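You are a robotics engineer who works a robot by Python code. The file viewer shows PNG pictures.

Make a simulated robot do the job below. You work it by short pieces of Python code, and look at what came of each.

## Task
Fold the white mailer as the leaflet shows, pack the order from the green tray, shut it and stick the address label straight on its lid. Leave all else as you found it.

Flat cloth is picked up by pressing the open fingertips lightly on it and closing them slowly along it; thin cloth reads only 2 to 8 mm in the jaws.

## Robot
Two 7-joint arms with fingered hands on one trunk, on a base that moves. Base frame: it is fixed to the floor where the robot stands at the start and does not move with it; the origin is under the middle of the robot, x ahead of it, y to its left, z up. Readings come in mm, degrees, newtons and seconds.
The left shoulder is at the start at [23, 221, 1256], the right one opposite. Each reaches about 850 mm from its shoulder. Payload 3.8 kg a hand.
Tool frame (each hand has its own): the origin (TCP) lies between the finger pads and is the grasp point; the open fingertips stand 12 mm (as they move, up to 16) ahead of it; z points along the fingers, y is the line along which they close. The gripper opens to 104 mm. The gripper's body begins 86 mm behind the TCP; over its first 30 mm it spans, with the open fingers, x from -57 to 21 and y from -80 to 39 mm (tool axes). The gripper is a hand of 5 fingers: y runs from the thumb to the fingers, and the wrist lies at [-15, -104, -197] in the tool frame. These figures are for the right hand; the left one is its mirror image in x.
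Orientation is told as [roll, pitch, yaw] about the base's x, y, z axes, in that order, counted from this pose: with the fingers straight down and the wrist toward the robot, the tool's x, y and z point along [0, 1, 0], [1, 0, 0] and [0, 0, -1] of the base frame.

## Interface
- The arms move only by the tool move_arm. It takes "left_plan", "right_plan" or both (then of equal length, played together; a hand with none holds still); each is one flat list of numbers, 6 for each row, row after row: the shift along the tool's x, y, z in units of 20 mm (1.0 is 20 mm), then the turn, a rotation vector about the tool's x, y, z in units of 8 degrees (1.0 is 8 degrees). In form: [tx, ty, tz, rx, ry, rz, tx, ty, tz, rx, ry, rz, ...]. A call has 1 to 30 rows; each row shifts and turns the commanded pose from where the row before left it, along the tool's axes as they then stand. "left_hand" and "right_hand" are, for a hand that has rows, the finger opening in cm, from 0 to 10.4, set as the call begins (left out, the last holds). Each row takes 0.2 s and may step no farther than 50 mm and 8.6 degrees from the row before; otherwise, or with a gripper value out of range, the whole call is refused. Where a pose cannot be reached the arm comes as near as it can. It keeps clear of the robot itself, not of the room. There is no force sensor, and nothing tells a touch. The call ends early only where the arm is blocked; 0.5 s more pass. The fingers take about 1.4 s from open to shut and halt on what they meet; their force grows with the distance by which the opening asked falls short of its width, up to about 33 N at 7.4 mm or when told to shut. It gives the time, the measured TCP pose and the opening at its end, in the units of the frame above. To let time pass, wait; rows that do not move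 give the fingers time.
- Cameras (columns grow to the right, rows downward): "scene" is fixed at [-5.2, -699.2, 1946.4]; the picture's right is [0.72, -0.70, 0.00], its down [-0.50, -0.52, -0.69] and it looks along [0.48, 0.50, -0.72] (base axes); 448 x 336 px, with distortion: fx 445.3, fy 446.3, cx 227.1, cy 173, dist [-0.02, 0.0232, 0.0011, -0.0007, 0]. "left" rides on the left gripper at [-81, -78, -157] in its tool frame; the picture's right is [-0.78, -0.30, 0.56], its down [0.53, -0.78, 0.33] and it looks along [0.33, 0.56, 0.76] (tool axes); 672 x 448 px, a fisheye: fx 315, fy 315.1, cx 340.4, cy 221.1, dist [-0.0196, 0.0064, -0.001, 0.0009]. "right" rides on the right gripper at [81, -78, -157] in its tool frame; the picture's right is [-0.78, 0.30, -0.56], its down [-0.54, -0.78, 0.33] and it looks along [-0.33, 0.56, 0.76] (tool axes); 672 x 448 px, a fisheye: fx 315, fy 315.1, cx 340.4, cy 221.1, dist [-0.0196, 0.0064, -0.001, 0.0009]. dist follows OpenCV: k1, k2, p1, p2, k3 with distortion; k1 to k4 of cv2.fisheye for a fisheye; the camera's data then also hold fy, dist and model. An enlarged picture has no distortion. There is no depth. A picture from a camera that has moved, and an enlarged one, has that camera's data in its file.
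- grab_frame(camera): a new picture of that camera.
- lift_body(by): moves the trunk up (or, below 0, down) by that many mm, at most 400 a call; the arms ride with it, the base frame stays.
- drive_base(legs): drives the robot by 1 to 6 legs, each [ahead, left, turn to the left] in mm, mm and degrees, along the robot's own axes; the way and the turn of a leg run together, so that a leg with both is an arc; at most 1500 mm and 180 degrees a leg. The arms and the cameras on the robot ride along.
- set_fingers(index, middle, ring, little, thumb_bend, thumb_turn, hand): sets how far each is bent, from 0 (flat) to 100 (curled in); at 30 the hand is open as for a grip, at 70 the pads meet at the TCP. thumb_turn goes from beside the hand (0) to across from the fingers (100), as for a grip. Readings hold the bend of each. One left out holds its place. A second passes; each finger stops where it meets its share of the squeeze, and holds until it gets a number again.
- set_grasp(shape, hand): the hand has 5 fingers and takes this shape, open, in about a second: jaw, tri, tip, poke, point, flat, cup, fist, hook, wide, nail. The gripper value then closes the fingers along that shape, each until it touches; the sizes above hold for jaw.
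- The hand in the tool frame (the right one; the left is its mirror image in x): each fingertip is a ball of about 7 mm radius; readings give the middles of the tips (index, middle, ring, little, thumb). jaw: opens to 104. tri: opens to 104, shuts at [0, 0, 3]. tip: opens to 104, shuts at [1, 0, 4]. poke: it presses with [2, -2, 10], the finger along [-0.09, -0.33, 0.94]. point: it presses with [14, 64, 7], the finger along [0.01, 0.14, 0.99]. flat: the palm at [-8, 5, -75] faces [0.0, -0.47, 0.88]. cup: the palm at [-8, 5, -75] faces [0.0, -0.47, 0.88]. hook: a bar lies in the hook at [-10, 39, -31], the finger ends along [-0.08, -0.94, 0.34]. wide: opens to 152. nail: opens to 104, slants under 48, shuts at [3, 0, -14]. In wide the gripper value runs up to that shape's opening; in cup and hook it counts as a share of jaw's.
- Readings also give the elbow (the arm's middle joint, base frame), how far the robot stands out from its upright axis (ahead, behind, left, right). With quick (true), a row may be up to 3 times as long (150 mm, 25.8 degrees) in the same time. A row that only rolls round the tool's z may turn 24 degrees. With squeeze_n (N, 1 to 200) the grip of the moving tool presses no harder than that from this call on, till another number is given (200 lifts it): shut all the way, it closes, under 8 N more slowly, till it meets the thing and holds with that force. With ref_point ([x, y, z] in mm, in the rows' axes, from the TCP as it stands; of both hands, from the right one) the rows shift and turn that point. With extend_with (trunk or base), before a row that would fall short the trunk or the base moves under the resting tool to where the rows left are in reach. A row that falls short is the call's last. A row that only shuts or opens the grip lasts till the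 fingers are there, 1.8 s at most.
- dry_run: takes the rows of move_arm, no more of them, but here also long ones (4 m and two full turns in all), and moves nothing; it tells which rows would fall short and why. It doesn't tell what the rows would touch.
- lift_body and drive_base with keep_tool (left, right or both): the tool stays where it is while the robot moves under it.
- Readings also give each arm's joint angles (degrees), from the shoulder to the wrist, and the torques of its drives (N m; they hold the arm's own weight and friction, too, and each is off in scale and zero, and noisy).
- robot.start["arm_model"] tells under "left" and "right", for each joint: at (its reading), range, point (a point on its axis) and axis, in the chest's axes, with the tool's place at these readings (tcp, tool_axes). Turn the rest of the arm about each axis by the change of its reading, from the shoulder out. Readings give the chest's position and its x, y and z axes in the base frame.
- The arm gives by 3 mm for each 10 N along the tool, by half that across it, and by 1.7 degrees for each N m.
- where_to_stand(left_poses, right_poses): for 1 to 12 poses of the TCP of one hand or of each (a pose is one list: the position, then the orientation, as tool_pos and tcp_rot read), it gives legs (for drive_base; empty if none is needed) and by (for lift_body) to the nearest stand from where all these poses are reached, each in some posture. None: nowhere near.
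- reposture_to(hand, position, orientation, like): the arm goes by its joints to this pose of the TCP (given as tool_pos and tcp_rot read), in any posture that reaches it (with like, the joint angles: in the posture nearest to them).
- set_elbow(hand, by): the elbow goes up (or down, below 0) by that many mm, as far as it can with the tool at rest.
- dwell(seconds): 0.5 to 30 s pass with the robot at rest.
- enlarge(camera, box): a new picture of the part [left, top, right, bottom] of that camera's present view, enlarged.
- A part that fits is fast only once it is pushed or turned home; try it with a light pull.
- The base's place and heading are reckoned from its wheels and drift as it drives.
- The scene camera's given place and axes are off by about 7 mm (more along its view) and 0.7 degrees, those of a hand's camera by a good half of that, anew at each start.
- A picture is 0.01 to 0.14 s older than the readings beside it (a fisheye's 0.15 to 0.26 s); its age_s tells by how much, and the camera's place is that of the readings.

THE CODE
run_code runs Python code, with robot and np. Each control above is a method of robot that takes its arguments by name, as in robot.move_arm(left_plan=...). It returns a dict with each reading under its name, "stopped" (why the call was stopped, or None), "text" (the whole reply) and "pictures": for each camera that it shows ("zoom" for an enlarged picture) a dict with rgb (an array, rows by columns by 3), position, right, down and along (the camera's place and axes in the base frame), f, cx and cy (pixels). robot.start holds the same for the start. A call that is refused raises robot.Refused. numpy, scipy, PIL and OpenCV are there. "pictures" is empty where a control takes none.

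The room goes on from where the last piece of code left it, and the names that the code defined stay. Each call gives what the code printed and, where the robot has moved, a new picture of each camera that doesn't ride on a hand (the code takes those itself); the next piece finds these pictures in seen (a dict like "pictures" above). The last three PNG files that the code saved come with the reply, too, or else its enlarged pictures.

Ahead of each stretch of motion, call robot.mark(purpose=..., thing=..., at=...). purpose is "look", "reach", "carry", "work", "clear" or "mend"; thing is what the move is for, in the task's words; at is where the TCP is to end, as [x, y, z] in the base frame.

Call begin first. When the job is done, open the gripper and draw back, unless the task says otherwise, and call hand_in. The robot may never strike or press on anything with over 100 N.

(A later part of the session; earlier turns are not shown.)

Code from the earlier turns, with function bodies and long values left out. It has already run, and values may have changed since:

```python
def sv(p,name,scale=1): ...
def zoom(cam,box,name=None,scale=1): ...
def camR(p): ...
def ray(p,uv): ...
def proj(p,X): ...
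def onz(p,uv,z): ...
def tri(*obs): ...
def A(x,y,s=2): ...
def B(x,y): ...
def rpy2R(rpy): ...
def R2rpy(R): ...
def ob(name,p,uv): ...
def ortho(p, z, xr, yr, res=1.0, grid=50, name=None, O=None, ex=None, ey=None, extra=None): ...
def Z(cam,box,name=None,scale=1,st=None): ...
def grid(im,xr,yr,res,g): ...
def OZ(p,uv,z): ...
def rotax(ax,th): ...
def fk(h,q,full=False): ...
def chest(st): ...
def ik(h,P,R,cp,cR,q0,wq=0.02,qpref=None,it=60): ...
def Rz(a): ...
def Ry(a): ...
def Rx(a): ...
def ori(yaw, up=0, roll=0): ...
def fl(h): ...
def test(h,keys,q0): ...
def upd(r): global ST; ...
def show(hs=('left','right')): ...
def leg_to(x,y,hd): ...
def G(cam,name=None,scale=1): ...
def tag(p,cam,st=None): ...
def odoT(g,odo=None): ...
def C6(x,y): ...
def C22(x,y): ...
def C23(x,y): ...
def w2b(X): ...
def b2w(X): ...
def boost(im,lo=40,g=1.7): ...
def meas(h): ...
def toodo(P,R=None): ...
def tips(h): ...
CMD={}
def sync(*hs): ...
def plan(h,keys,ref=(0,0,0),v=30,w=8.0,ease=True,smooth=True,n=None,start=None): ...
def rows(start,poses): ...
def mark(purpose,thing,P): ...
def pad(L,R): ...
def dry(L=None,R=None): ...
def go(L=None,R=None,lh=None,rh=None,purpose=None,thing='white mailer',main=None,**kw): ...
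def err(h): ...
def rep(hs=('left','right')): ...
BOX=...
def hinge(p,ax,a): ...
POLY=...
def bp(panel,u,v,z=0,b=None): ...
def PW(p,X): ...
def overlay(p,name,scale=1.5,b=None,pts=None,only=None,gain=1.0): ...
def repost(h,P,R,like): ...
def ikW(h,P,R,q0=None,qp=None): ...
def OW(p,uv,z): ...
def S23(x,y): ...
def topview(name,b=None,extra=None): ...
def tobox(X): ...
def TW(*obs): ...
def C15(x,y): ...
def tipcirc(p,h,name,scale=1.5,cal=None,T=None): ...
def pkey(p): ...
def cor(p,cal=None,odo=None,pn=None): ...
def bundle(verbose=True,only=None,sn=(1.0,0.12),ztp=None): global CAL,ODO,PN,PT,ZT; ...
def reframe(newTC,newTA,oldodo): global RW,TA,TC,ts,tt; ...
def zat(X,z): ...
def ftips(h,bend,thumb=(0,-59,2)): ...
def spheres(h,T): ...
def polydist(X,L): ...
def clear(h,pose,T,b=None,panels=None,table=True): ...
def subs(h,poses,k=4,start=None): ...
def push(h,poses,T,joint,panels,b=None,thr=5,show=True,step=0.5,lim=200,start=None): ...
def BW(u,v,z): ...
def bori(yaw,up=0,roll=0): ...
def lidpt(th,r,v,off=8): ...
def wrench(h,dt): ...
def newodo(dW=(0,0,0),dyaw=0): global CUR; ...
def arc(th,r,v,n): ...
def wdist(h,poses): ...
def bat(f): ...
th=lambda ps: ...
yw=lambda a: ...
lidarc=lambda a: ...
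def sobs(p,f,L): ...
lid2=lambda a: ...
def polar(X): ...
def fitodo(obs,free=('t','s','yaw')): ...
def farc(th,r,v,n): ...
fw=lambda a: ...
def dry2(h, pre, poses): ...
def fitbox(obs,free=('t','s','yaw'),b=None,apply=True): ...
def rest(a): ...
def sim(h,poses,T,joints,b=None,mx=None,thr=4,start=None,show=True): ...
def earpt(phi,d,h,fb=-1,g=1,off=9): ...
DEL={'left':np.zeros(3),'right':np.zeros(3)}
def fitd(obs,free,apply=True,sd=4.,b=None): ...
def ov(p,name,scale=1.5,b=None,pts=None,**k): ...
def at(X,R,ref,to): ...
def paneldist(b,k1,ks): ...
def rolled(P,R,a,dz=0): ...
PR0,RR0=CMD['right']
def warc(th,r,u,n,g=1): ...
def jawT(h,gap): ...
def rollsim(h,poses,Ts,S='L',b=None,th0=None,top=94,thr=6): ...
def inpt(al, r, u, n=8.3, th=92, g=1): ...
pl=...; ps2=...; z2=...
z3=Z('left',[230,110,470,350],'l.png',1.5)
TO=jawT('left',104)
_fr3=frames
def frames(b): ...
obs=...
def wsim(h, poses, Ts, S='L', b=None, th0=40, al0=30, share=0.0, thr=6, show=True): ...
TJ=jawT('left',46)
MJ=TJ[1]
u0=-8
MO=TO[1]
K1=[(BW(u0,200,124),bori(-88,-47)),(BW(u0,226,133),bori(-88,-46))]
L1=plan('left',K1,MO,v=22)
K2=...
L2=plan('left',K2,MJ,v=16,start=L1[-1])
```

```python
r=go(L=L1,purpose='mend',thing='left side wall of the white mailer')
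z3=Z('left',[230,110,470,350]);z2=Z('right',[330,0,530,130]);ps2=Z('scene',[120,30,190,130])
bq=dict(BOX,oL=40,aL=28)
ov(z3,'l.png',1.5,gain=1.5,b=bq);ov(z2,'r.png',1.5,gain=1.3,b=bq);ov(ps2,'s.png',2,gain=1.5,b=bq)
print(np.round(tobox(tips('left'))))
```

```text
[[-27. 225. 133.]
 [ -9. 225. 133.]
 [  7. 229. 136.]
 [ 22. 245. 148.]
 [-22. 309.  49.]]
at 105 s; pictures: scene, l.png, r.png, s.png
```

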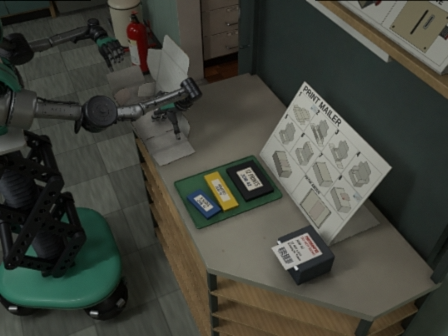

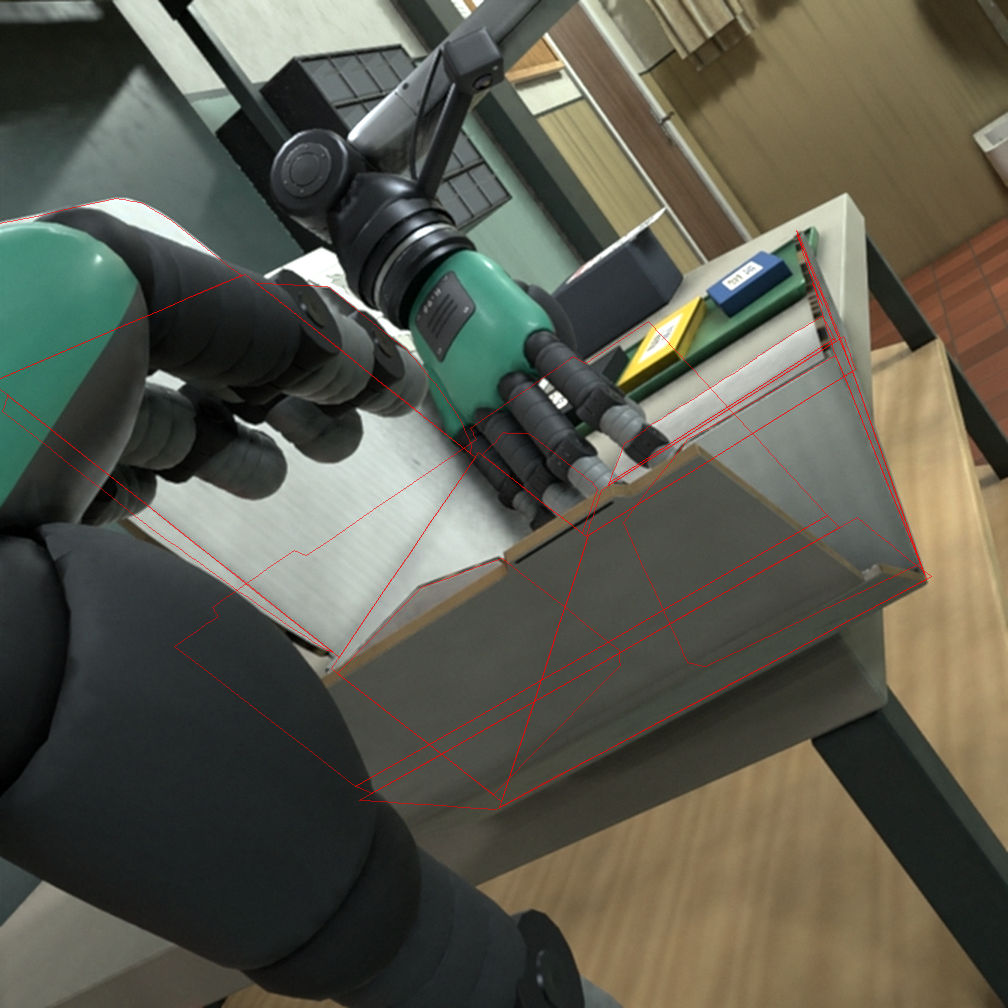

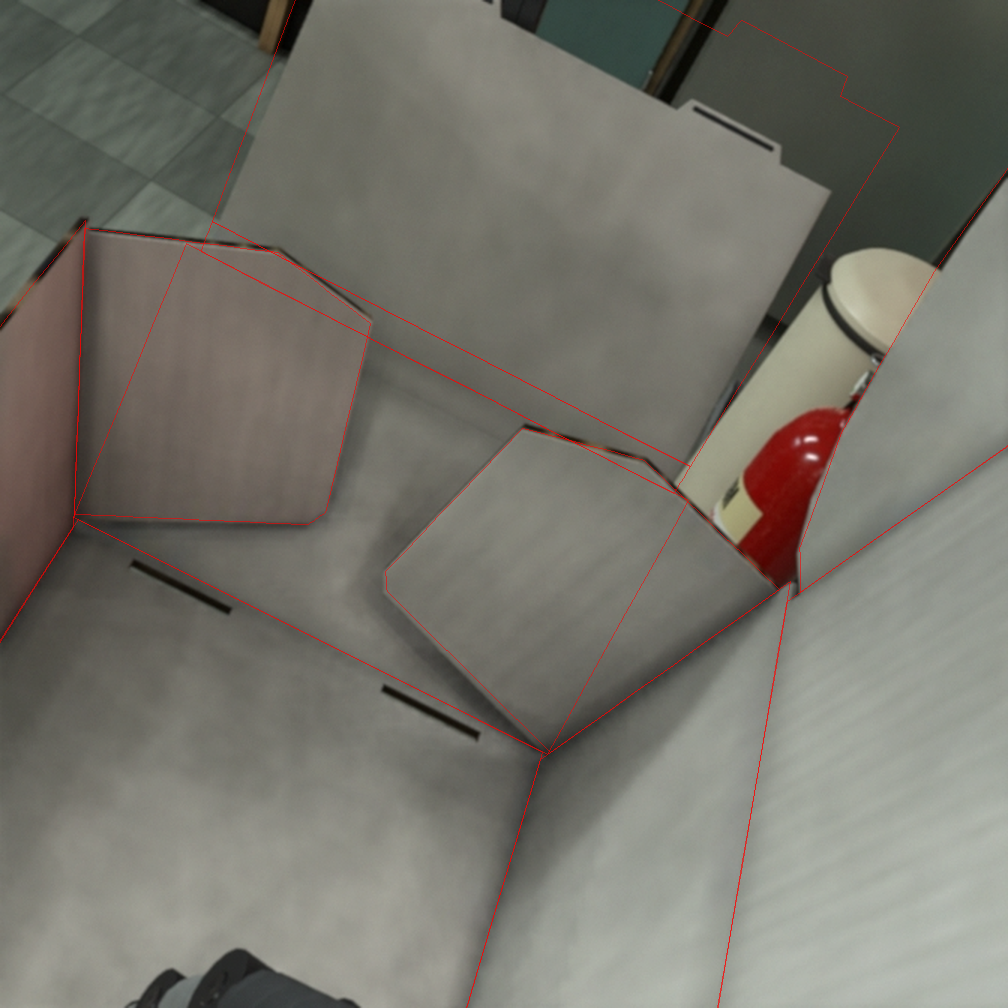

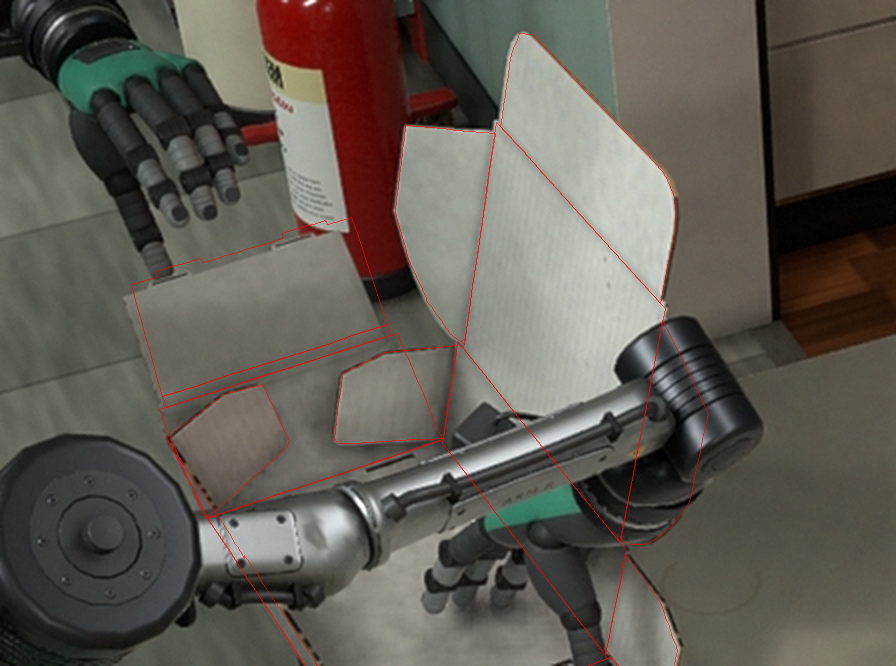

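```python
K2=[(BW(u0,256,104),bori(-88,-46)),(BW(u0,252,80),bori(-88,-47)),(BW(u0,228,64),bori(-88,-50)),(BW(u0,198,78),bori(-88,-53)),(BW(u0,165,92),bori(-88,-56)),(BW(u0,135,90),bori(-88,-56)),(BW(u0,119,95),bori(-88,-55)),(BW(u0,102,100),bori(-88,-52)),(BW(u0,84,100),bori(-88,-45))]
L2=plan('left',K2,MJ,v=14)
print(len(L2),wdist('left',L2))
Ts=[jawT('left',max(46,104-14*(k+0.5))) for k in range(len(L2))]
wsim('left',L2,Ts,th0=30,al0=20,share=0.4,b=dict(BOX,eFL=90))
r=dry(L=L2)
```

```text
17 [562 570 577 582 584 582 577 572 567 563 560 558 554 546 536 523 515]
0 th 30 al 20 tip [-8, 234, 127] thumb [-21, 312, 47] {} ears 66
1 th 30 al 20 tip [-8, 241, 110] thumb [-21, 309, 40] {} ears 66
2 th 30 al 20 tip [-8, 244, 91] thumb [-21, 302, 31] {} ears 66
3 th 30 al 20 tip [-8, 241, 75] thumb [-21, 288, 24] {} ears 66
4 th 30 al 20 tip [-8, 232, 65] thumb [-20, 273, 20] {'iL': (3.7, 'middle', [-8, 267, -12])} ears 66
5 th 32 al 25 tip [-8, 219, 66] thumb [-20, 258, 19] {'iL': (2.0, 'middle', [-8, 263, -12])} ears 65
6 th 34 al 30 tip [-8, 207, 72] thumb [-20, 245, 25] {'iL': (0.1, 'middle', [-9, 266, -9])} ears 63
7 th 37 al 37 tip [-8, 195, 79] thumb [-20, 232, 31] {'iL': (0.8, 'index', [-25, 226, -9])} ears 60
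8 th 41 al 47 tip [-8, 183, 85] thumb [-20, 220, 37] {'iL': (0.7, 'index', [-25, 224, -9])} ears 56
9 th 45 al 57 tip [-8, 171, 91] thumb [-20, 206, 42] {'iL': (0.7, 'index', [-25, 225, -9])} ears 50
10 th 49 al 68 tip [-8, 157, 92] thumb [-20, 192, 42] {'iL': (0.0, 'index', [-25, 222, -8])} ears 39
11 th 54 al 81 tip [-8, 144, 90] thumb [-20, 179, 41] {'iL': (0.3, 'index', [-25, 220, -8])} ears 25
12 th 58 al 91 tip [-8, 130, 91] thumb [-20, 165, 41] {'iL': (0.3, 'index', [-25, 223, -8])} ears 16
13 th 59 al 93 tip [-8, 117, 95] thumb [-20, 153, 46] {'oL': (0.3, 'thumb', [-20, 173, -9]), 'iL': (0.1, 'index', [-25, 235, -8])} ears 14
14 th 72 al 82 tip [-8, 105, 100] thumb [-20, 142, 52] {'oL': (0.2, 'thumb', [-20, 172, -8]), 'iL': (0.5, 'index', [-25, 232, -9])} ears 12
15 th 82 al 74 tip [-8, 91, 100] thumb [-20, 133, 56] {'oL': (0.0, 'thumb', [-20, 171, -8]), 'iL': (0.0, 'index', [-25, 231, -8])} ears 8
16 th 88 al 69 tip [-8, 83, 100] thumb [-20, 127, 58] {'eFL': (5.6, 'thumb', [-118, 177, -14]), 'oL': (0.4, 'thumb', [-20, 172, -9]), 'iL': (0.4, 'index', [-25, 231, -8])} ears 2
dry 17 rows: every row is in reach
left fingertips at the last pose, as now bent (base frame): [[684.0, 534.0, 971.0], [701.0, 529.0, 971.0], [718.0, 528.0, 974.0], [736.0, 540.0, 986.0], [708.0, 616.0, 889.0]]
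at 105 s; pictures: scene
```

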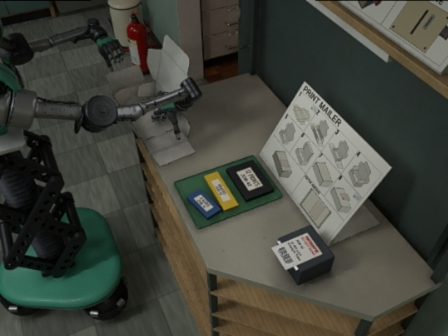

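```python
r=go(L=L2,lh=4.6,purpose='work',thing='left side wall of the white mailer')
rep()
BOX.update(oL=88,aL=70,eFL=90,eBL=90)
z3=Z('left',[250,130,490,370]);z2=Z('right',[330,0,530,130]);ps2=Z('scene',[120,30,190,130])
ov(z3,'l.png',1.5,gain=1.5);ov(z2,'r.png',1.5,gain=1.3);ov(ps2,'s.png',2,gain=1.5)
print(np.round(tobox(tips('left'))))
```

```text
t 109.0 stopped None chest [208.4, 615.7, 1258.8]
left W [20.4 -0.7 82.7] [  0.3 -45.1 -83.2] err [-2.6 -0.5  1.1] [-0.1 -0.2  0.3] gap 45.8 bend [52.0, 53.0, 52.0, 52.0, 52.0, 100.0]
   q [18.1, 24.5, -9.1, 80.4, 107.4, -79.9, -85.6] tq [10.05, 2.63, 2.62, 4.67, 0.84, 0.27, -0.04]
   tipsW [[16.7, -24.9, 100.6], [33.8, -22.3, 100.8], [49.8, -19.5, 105.0], [64.4, -10.1, 114.9], [17.6, 18.6, 58.3]]
right W [  74.2 -228.1   20.3] [19.9 10.1 97.7] err [1.8 4.3 5.3] [ 3.5 -1.2  0.2] gap 127.9 bend [15.0, 8.0, 12.0, 21.0, 33.0, 100.0]
   q [62.6, 8.7, -46.8, 32.9, 73.4, -95.7, -73.7] tq [8.61, 0.72, -2.95, 1.18, -2.13, 0.09, 0.43]
   tipsW [[54.3, -147.1, 21.2], [74.9, -132.9, 9.3], [95.5, -141.5, 7.2], [117.6, -158.3, 15.4], [102.2, -281.4, 25.7]]
[[-28.  83. 101.]
 [-11.  84. 101.]
 [  5.  86. 105.]
 [ 21.  94. 115.]
 [-24. 126.  58.]]
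at 109 s; pictures: scene, l.png, r.png, s.png
```

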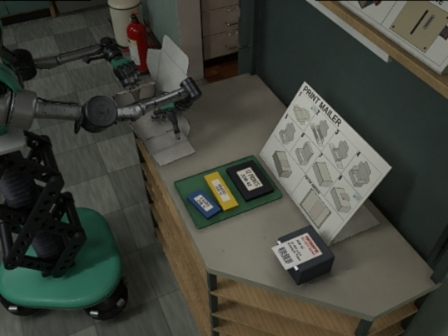

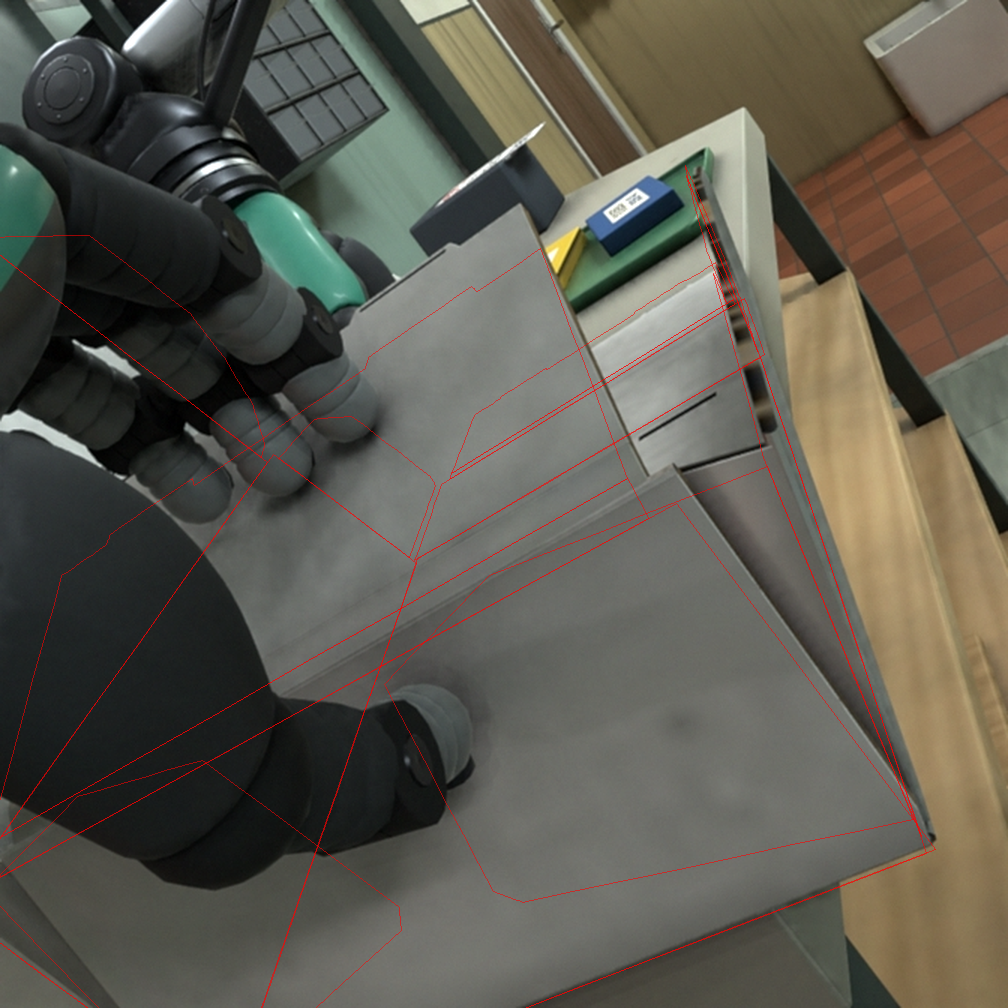

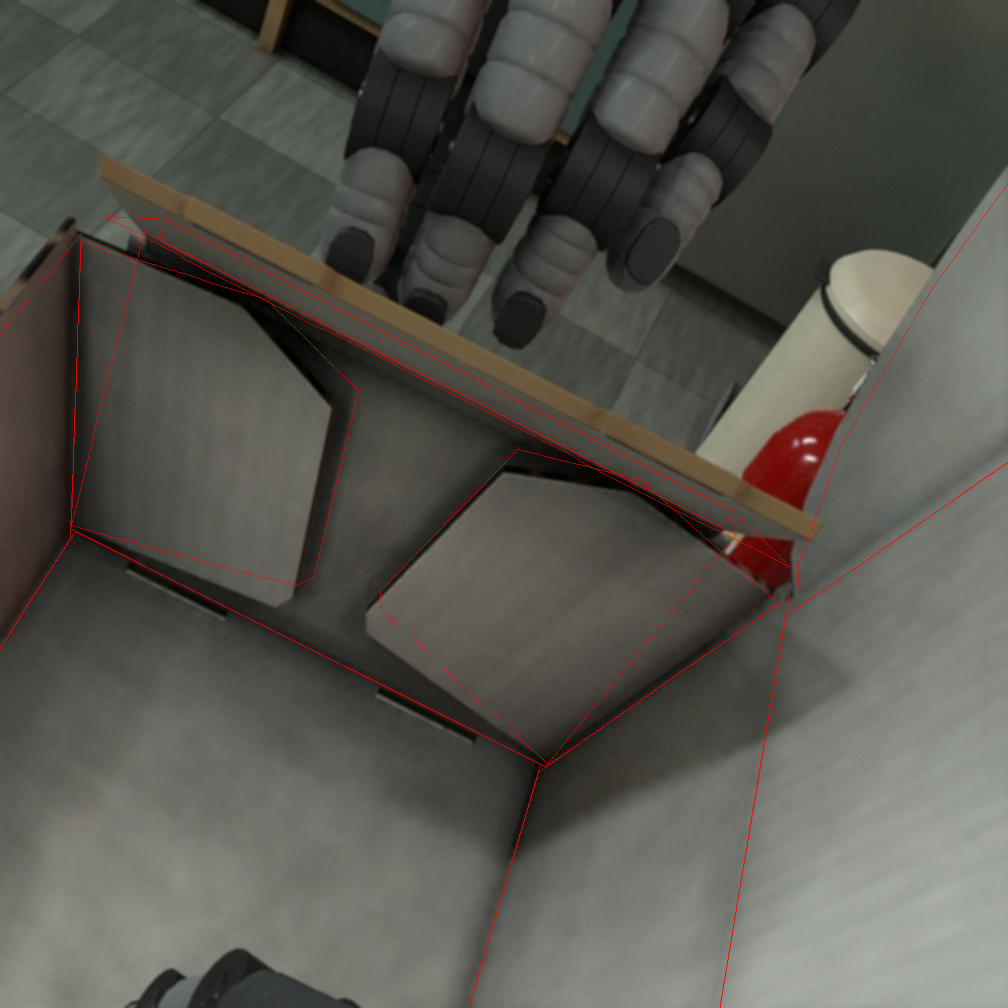

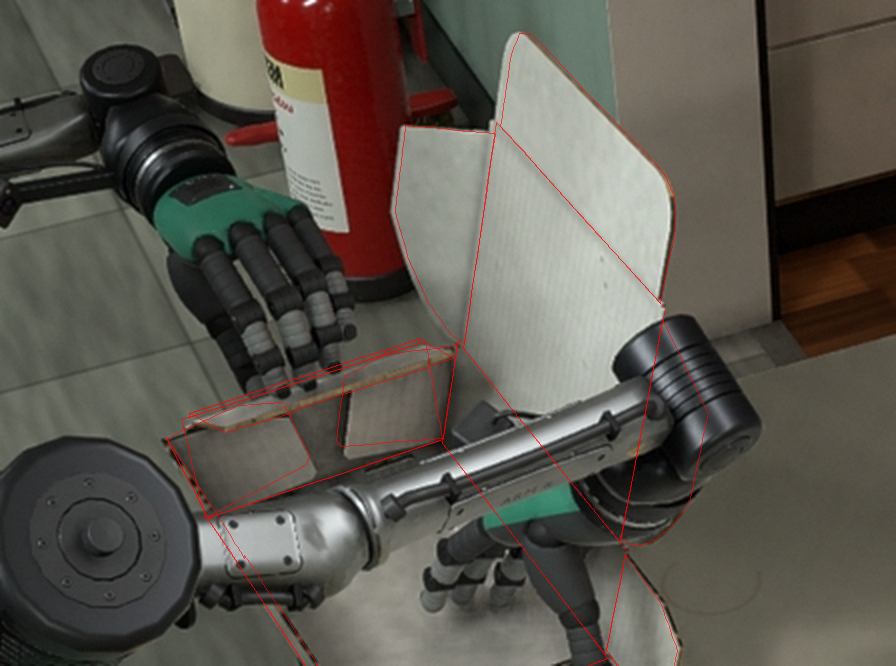

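```python
obs=sobs(z2,C15,[(331,403,'eFL',-126.5,184),(246,306,'eFL',-139.5,159),(73,219,'F',-144,114),(505,470,'eBL',126.5,184),(628,489,'eBL',139.5,159),(128,570,'base',-55,110.5),(226,618,'base',-24,110.5),(377,694,'base',24,110.5),(475,742,'base',55,110.5),(821,530,'iL',69.3,262),(102,167,'iL',-69.3,262)])
obs+=sobs(ps2,A,[(455,350,'iL',69.3,262),(222,429,'iL',-69.3,262),(351,392,'eBL',126.5,184),(166,440,'F',-144,114),(412,459,'base',55,110.5),(402,126,'wL',263,166),(392,210,'wL',209,166)])
obs+=sobs(z3,C15,[(523,206,'iL',-69.3,262),(676,466,'oL',-76.5,188),(934,841,'oL',-76.5,117.5),(773,445,'F',-144,114),(640,439,'base',-24,-110.5),(716,394,'base',-55,-110.5)])
b=fitd(obs,('t','s','yaw','F','B','eFL','eBL','oL','aL'))
for k,u,v in (('eFL',-139.5,159),('eFL',-126.5,184),('eBL',139.5,159),('eBL',126.5,184),('oL',0,188),('pL',0,194.5),('iL',0,262)): print(k,np.round(tobox(bp(k,u,v)),1))
print(np.round(tobox(tips('left')+DEL['left'])))
print(np.round(tobox(tips('right'))))
ov(z3,'l.png',1.5,gain=1.5);ov(z2,'r.png',1.5,gain=1.3)
```

```text
{'t': 50.6, 's': -105.9, 'yaw': 4.7, 'F': 77.0, 'B': 74.8, 'eFL': 101.7, 'eBL': 99.3, 'oL': 95.9, 'aL': 54.5} hand offsets {'left': array([-0.3, -2.6,  1.8]), 'right': array([-1.2, -8.8,  2. ])} res [0.6 1.1 1.5 0.6 1.3 0.4 0.3 0.3 0.8 1.2 1.8 1.6 1.5 1.7 2.  0.8 0.5 1.2 0.1 1.2 0.9 0.9 2.1 1.8]
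eFL [-46.2 104.2  74.1]
eFL [-19.6  99.2  67. ]
eBL [ 48.7 106.1  75.2]
eBL [ 21.7 102.1  69.2]
oL [  0.  109.6  71.5]
pL [ -0.  106.1  76.9]
iL [  0.   47.8 110.1]
[[-28.  81. 102.]
 [-10.  82. 103.]
 [  6.  84. 107.]
 [ 21.  92. 117.]
 [-23. 124.  60.]]
[[   0.  -41.   21.]
 [  22.  -29.    9.]
 [  42.  -39.    7.]
 [  62.  -58.   15.]
 [  37. -179.   26.]]
at 109 s; pictures: l.png, r.png
```

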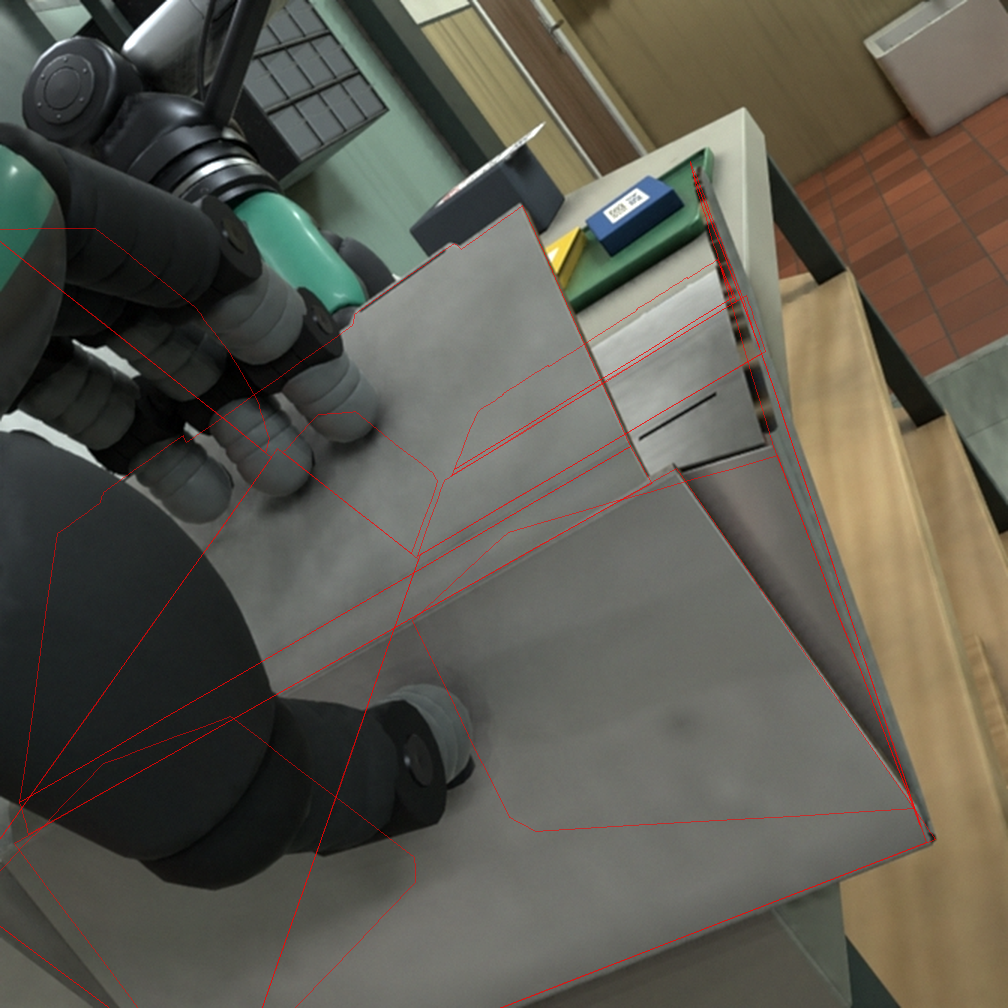

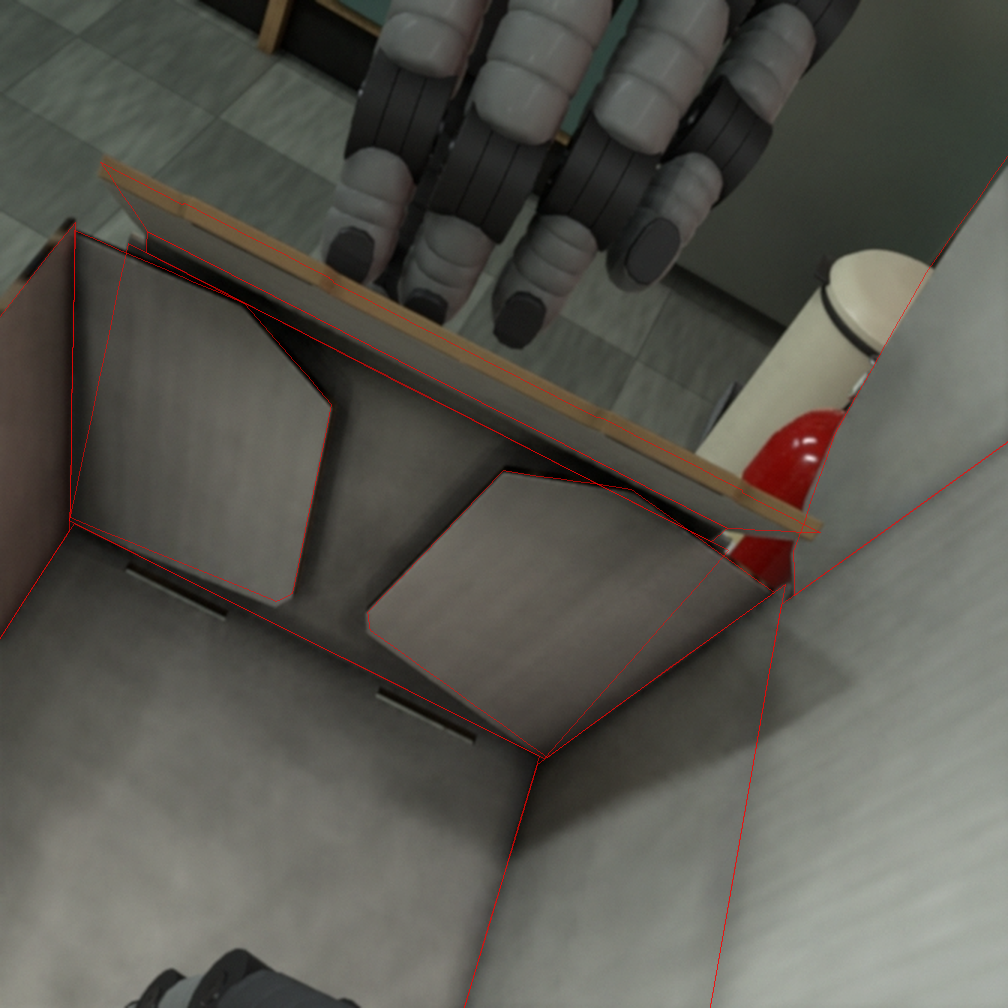

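```python
u0=-10
K3=[(BW(u0,80,94),bori(-89,-41)),(BW(u0,78,83),bori(-89,-35)),(BW(u0,75.5,72),bori(-90,-28)),(BW(u0,73,61),bori(-90,-21))]
L3=plan('left',K3,MJ,v=7)
L3=[CMD['left']]*1+L3
n=len(L3)
aa=np.r_[26-13*(1-np.cos(np.linspace(0,np.pi,6)[1:]))/2,np.ones(n-5)*13]
R3=[rolled(PR0,RR0,a,dz=max(0,(a-20)/6)) for a in aa]
print(n,wdist('left',L3))
wsim('left',L3,TJ,th0=90,al0=55,b=dict(BOX,eFL=90,eBL=90,B=86,F=85))
r=dry(L=L3,R=R3)
if 'every row' in r['text']:
    r=go(L=L3,R=R3,purpose='work',thing='left side wall of the white mailer',main='left')
    rep()
    BOX.update(oL=88,aL=125,eFL=92,eBL=92,B=85,F=82)
    z3=Z('left',[250,130,490,370]);z2=Z('right',[330,0,530,130]);ps2=Z('scene',[120,30,190,130])
    ov(z3,'l.png',1.5,gain=1.5);ov(z2,'r.png',1.5,gain=1.3);ov(ps2,'s.png',2,gain=1.5)
    print(np.round(tobox(tips('left'))))
```

```text
8 [515 512 508 504 501 497 493 491]
0 th 90 al 66 tip [-7, 84, 100] thumb [-20, 128, 58] {'oL': (2.6, 'thumb', [-20, 172, -11]), 'iL': (0.6, 'index', [-24, 229, -9])} ears 8
1 th 90 al 70 tip [-9, 82, 98] thumb [-21, 127, 57] {'eFL': (5.1, 'thumb', [-124, 170, -13]), 'oL': (1.6, 'thumb', [-21, 171, -10]), 'iL': (0.3, 'index', [-26, 229, -8])} ears 8
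2 th 90 al 80 tip [-10, 79, 92] thumb [-22, 127, 54] {'eFL': (5.0, 'thumb', [-121, 169, -13]), 'oL': (1.6, 'thumb', [-22, 168, -10]), 'iL': (0.6, 'middle', [-10, 228, -9])} ears 7
3 th 90 al 90 tip [-10, 78, 85] thumb [-22, 128, 50] {'oL': (2.8, 'thumb', [-22, 164, -11]), 'iL': (0.2, 'middle', [-10, 226, -8])} ears 7
4 th 90 al 100 tip [-10, 76, 78] thumb [-21, 129, 47] {'oL': (3.8, 'thumb', [-21, 161, -12]), 'iL': (0.1, 'middle', [-10, 226, -8])} ears 7
5 th 90 al 110 tip [-10, 75, 71] thumb [-21, 130, 44] {'oL': (4.5, 'thumb', [-21, 158, -13]), 'iL': (0.5, 'middle', [-10, 228, -9])} ears 6
6 th 90 al 118 tip [-10, 73, 65] thumb [-21, 130, 42] {'oL': (4.9, 'thumb', [-21, 156, -13]), 'iL': (0.4, 'middle', [-10, 230, -8])} ears 6
7 th 90 al 122 tip [-10, 73, 61] thumb [-21, 130, 41] {'oL': (4.9, 'thumb', [-21, 155, -13]), 'iL': (0.5, 'middle', [-10, 232, -9])} ears 6
dry 8 rows: every row is in reach
left fingertips at the last pose, as now bent (base frame): [[683.0, 543.0, 912.0], [700.0, 540.0, 911.0], [715.0, 535.0, 916.0], [730.0, 534.0, 928.0], [703.0, 597.0, 891.0]]
right fingertips at the last pose, as now bent (base frame): [[678.0, 421.0, 853.0], [704.0, 428.0, 844.0], [720.0, 412.0, 846.0], [734.0, 391.0, 860.0], [677.0, 280.0, 871.0]]
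t 111.1 stopped None chest [206.3, 616.5, 1259.3]
left W [20.6 -7.3 65.1] [  0.9 -23.1 -85.7] err [-0.8 -1.3 11.1] [-2. -1. -0.] gap 47.3 bend [51.0, 51.0, 52.0, 52.0, 52.0, 100.0]
   q [24.4, 30.3, -20.6, 88.0, 91.4, -76.5, -71.9] tq [1.22, 4.2, -1.91, -2.05, -3.21, -0.56, -0.26]
   tipsW [[16.9, -38.2, 72.5], [34.2, -38.6, 74.4], [49.7, -33.9, 77.7], [65.0, -29.4, 89.9], [18.2, 19.9, 49.8]]
right W [  70.4 -231.3   15. ] [ 6.9 11.6 93.9] err [1.8 1.3 5.1] [ 2.5 -1.1 -0.4] gap 128.0 bend [15.0, 7.0, 12.0, 21.0, 33.0, 100.0]
   q [51.1, 20.3, -45.7, 62.5, 70.1, -87.6, -64.7] tq [9.8, 1.44, -1.25, 2.3, -0.83, -1.02, 0.09]
   tipsW [[52.7, -149.9, 11.4], [74.0, -133.0, 5.8], [96.1, -145.2, 6.9], [115.5, -162.5, 19.8], [95.2, -285.1, 26.6]]
[[-28.  70.  73.]
 [-11.  68.  74.]
 [  5.  72.  78.]
 [ 21.  75.  90.]
 [-22. 128.  50.]]
at 111 s; pictures: scene, l.png, r.png, s.png
```

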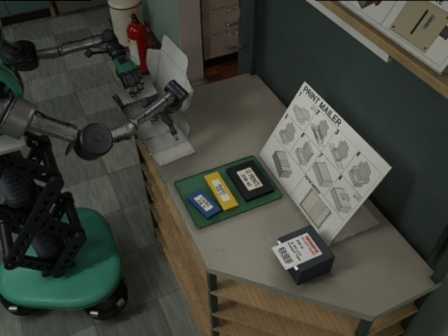

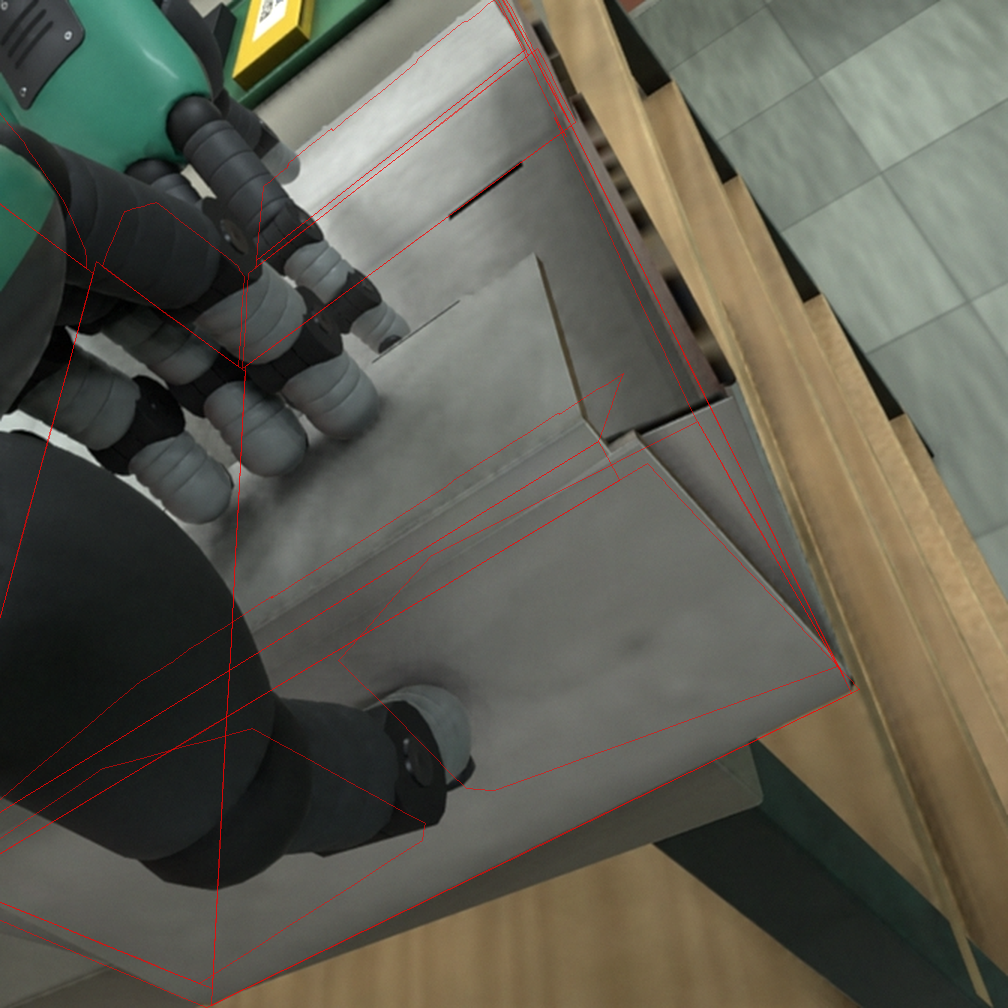

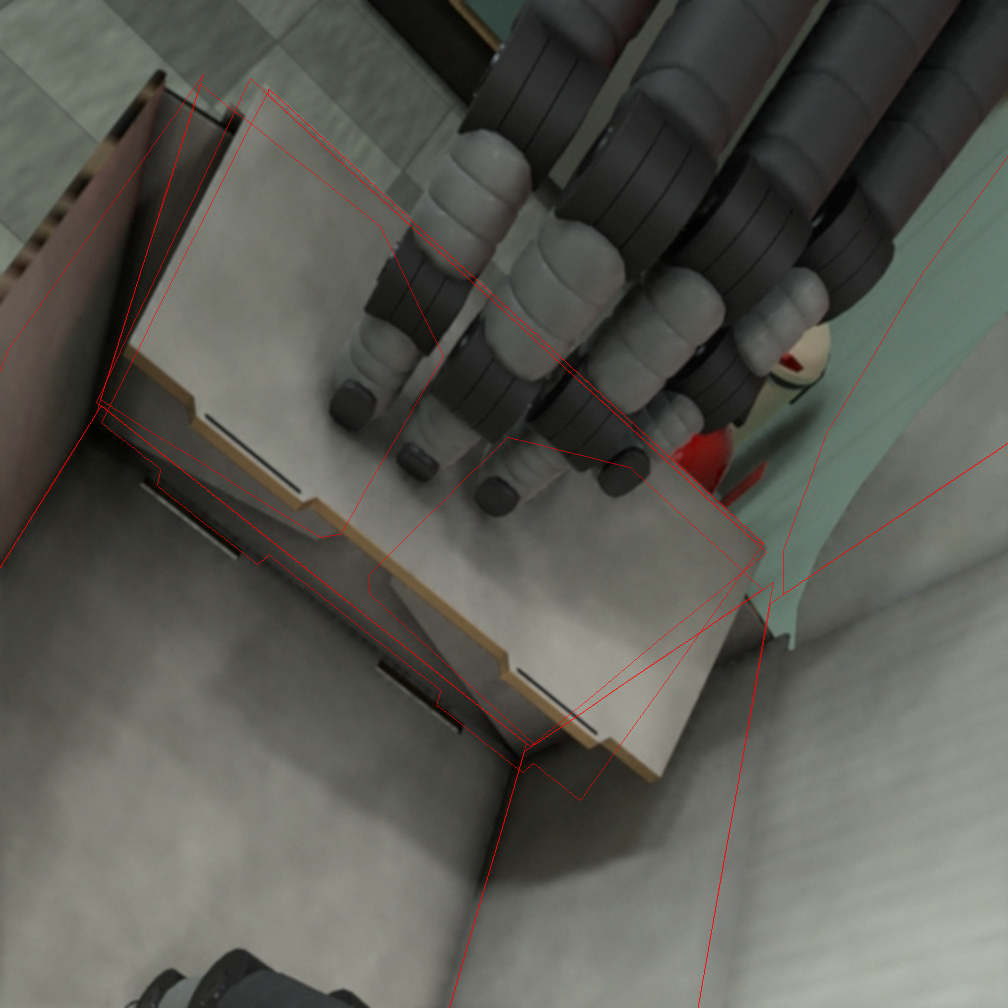

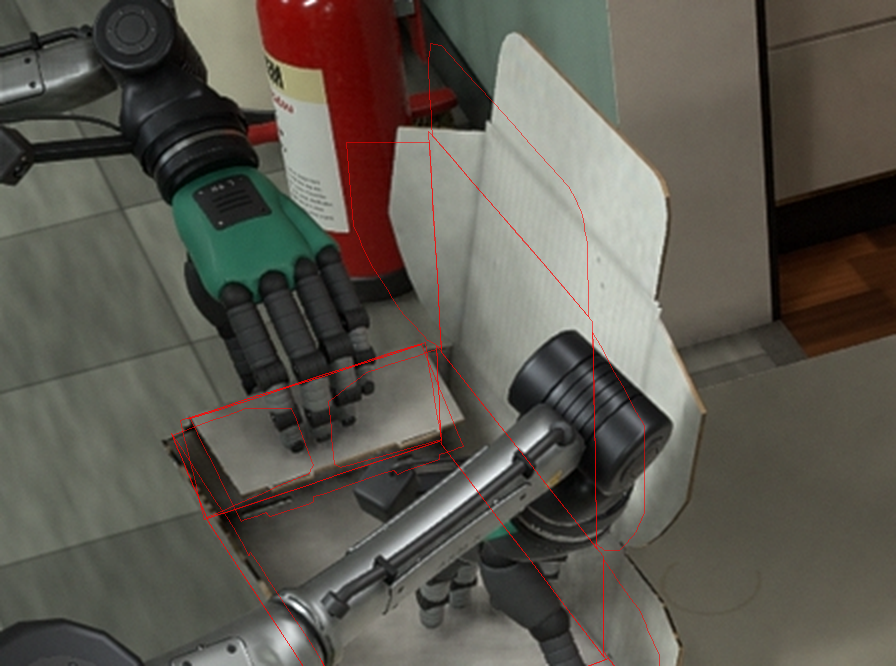

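```python
K4=[(BW(u0,76,78),bori(-90,-29)),(BW(u0,81,93),bori(-89,-39)),(BW(u0,88,105),bori(-89,-47))]
L4=plan('left',K4,MJ,v=11)
n=len(L4)
R4=[rolled(PR0,RR0,a) for a in np.linspace(13,8,n+1)[1:]]
print([np.round(tobox(p+r@TJ[4])).tolist() for p,r in L4])
r=go(L=L4,R=R4,purpose='mend',thing='left side wall of the white mailer',main='left')
rep()
BOX.update(oL=85,aL=60,eFL=92,eBL=92,B=80,F=78)
z3=Z('left',[250,130,490,370]);z2=Z('right',[330,0,530,130]);ps2=Z('scene',[120,30,190,130])
ov(z3,'l.png',1.5,gain=1.5);ov(z2,'r.png',1.5,gain=1.3);ov(ps2,'s.png',2,gain=1.5)
print(np.round(tobox(tips('left'))))
```

```text
[[-21.0, 130.0, 43.0], [-21.0, 130.0, 48.0], [-21.0, 129.0, 52.0], [-22.0, 129.0, 56.0], [-22.0, 129.0, 59.0], [-22.0, 130.0, 61.0]]
t 112.8 stopped None chest [207.5, 614.8, 1258.3]
left W [18.5  2.1 85.3] [  0.1 -47.3 -84.5] err [-1.8 -0.5 -0.5] [-0.3 -0.1 -0.1] gap 44.7 bend [52.0, 53.0, 52.0, 52.0, 53.0, 100.0]
   q [18.8, 24.7, -9.3, 78.4, 110.1, -81.7, -87.2] tq [12.29, 3.88, 3.47, 5.23, 1.37, 0.14, 0.06]
   tipsW [[14.1, -21.7, 105.1], [31.9, -20.2, 104.3], [47.5, -16.5, 108.4], [62.3, -7.1, 118.0], [16.4, 20.6, 60.2]]
right W [  69.2 -231.7   13.5] [ 2.3 11.3 92.9] err [1.7 1.  5.3] [ 2.8 -0.6 -0.3] gap 128.2 bend [15.0, 5.0, 12.0, 21.0, 13.0, 100.0]
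   q [47.7, 23.6, -45.0, 70.2, 68.8, -84.2, -63.7] tq [8.48, 1.29, -0.96, 1.88, -1.15, -0.33, 0.07]
   tipsW [[51.9, -150.2, 9.4], [74.2, -132.1, 5.4], [96.2, -145.7, 7.8], [113.8, -163.1, 22.5], [93.0, -285.2, 27.2]]
[[-29.  87. 105.]
 [-12.  87. 104.]
 [  4.  89. 108.]
 [ 20.  97. 118.]
 [-24. 129.  60.]]
at 113 s; pictures: scene, l.png, r.png, s.png
```

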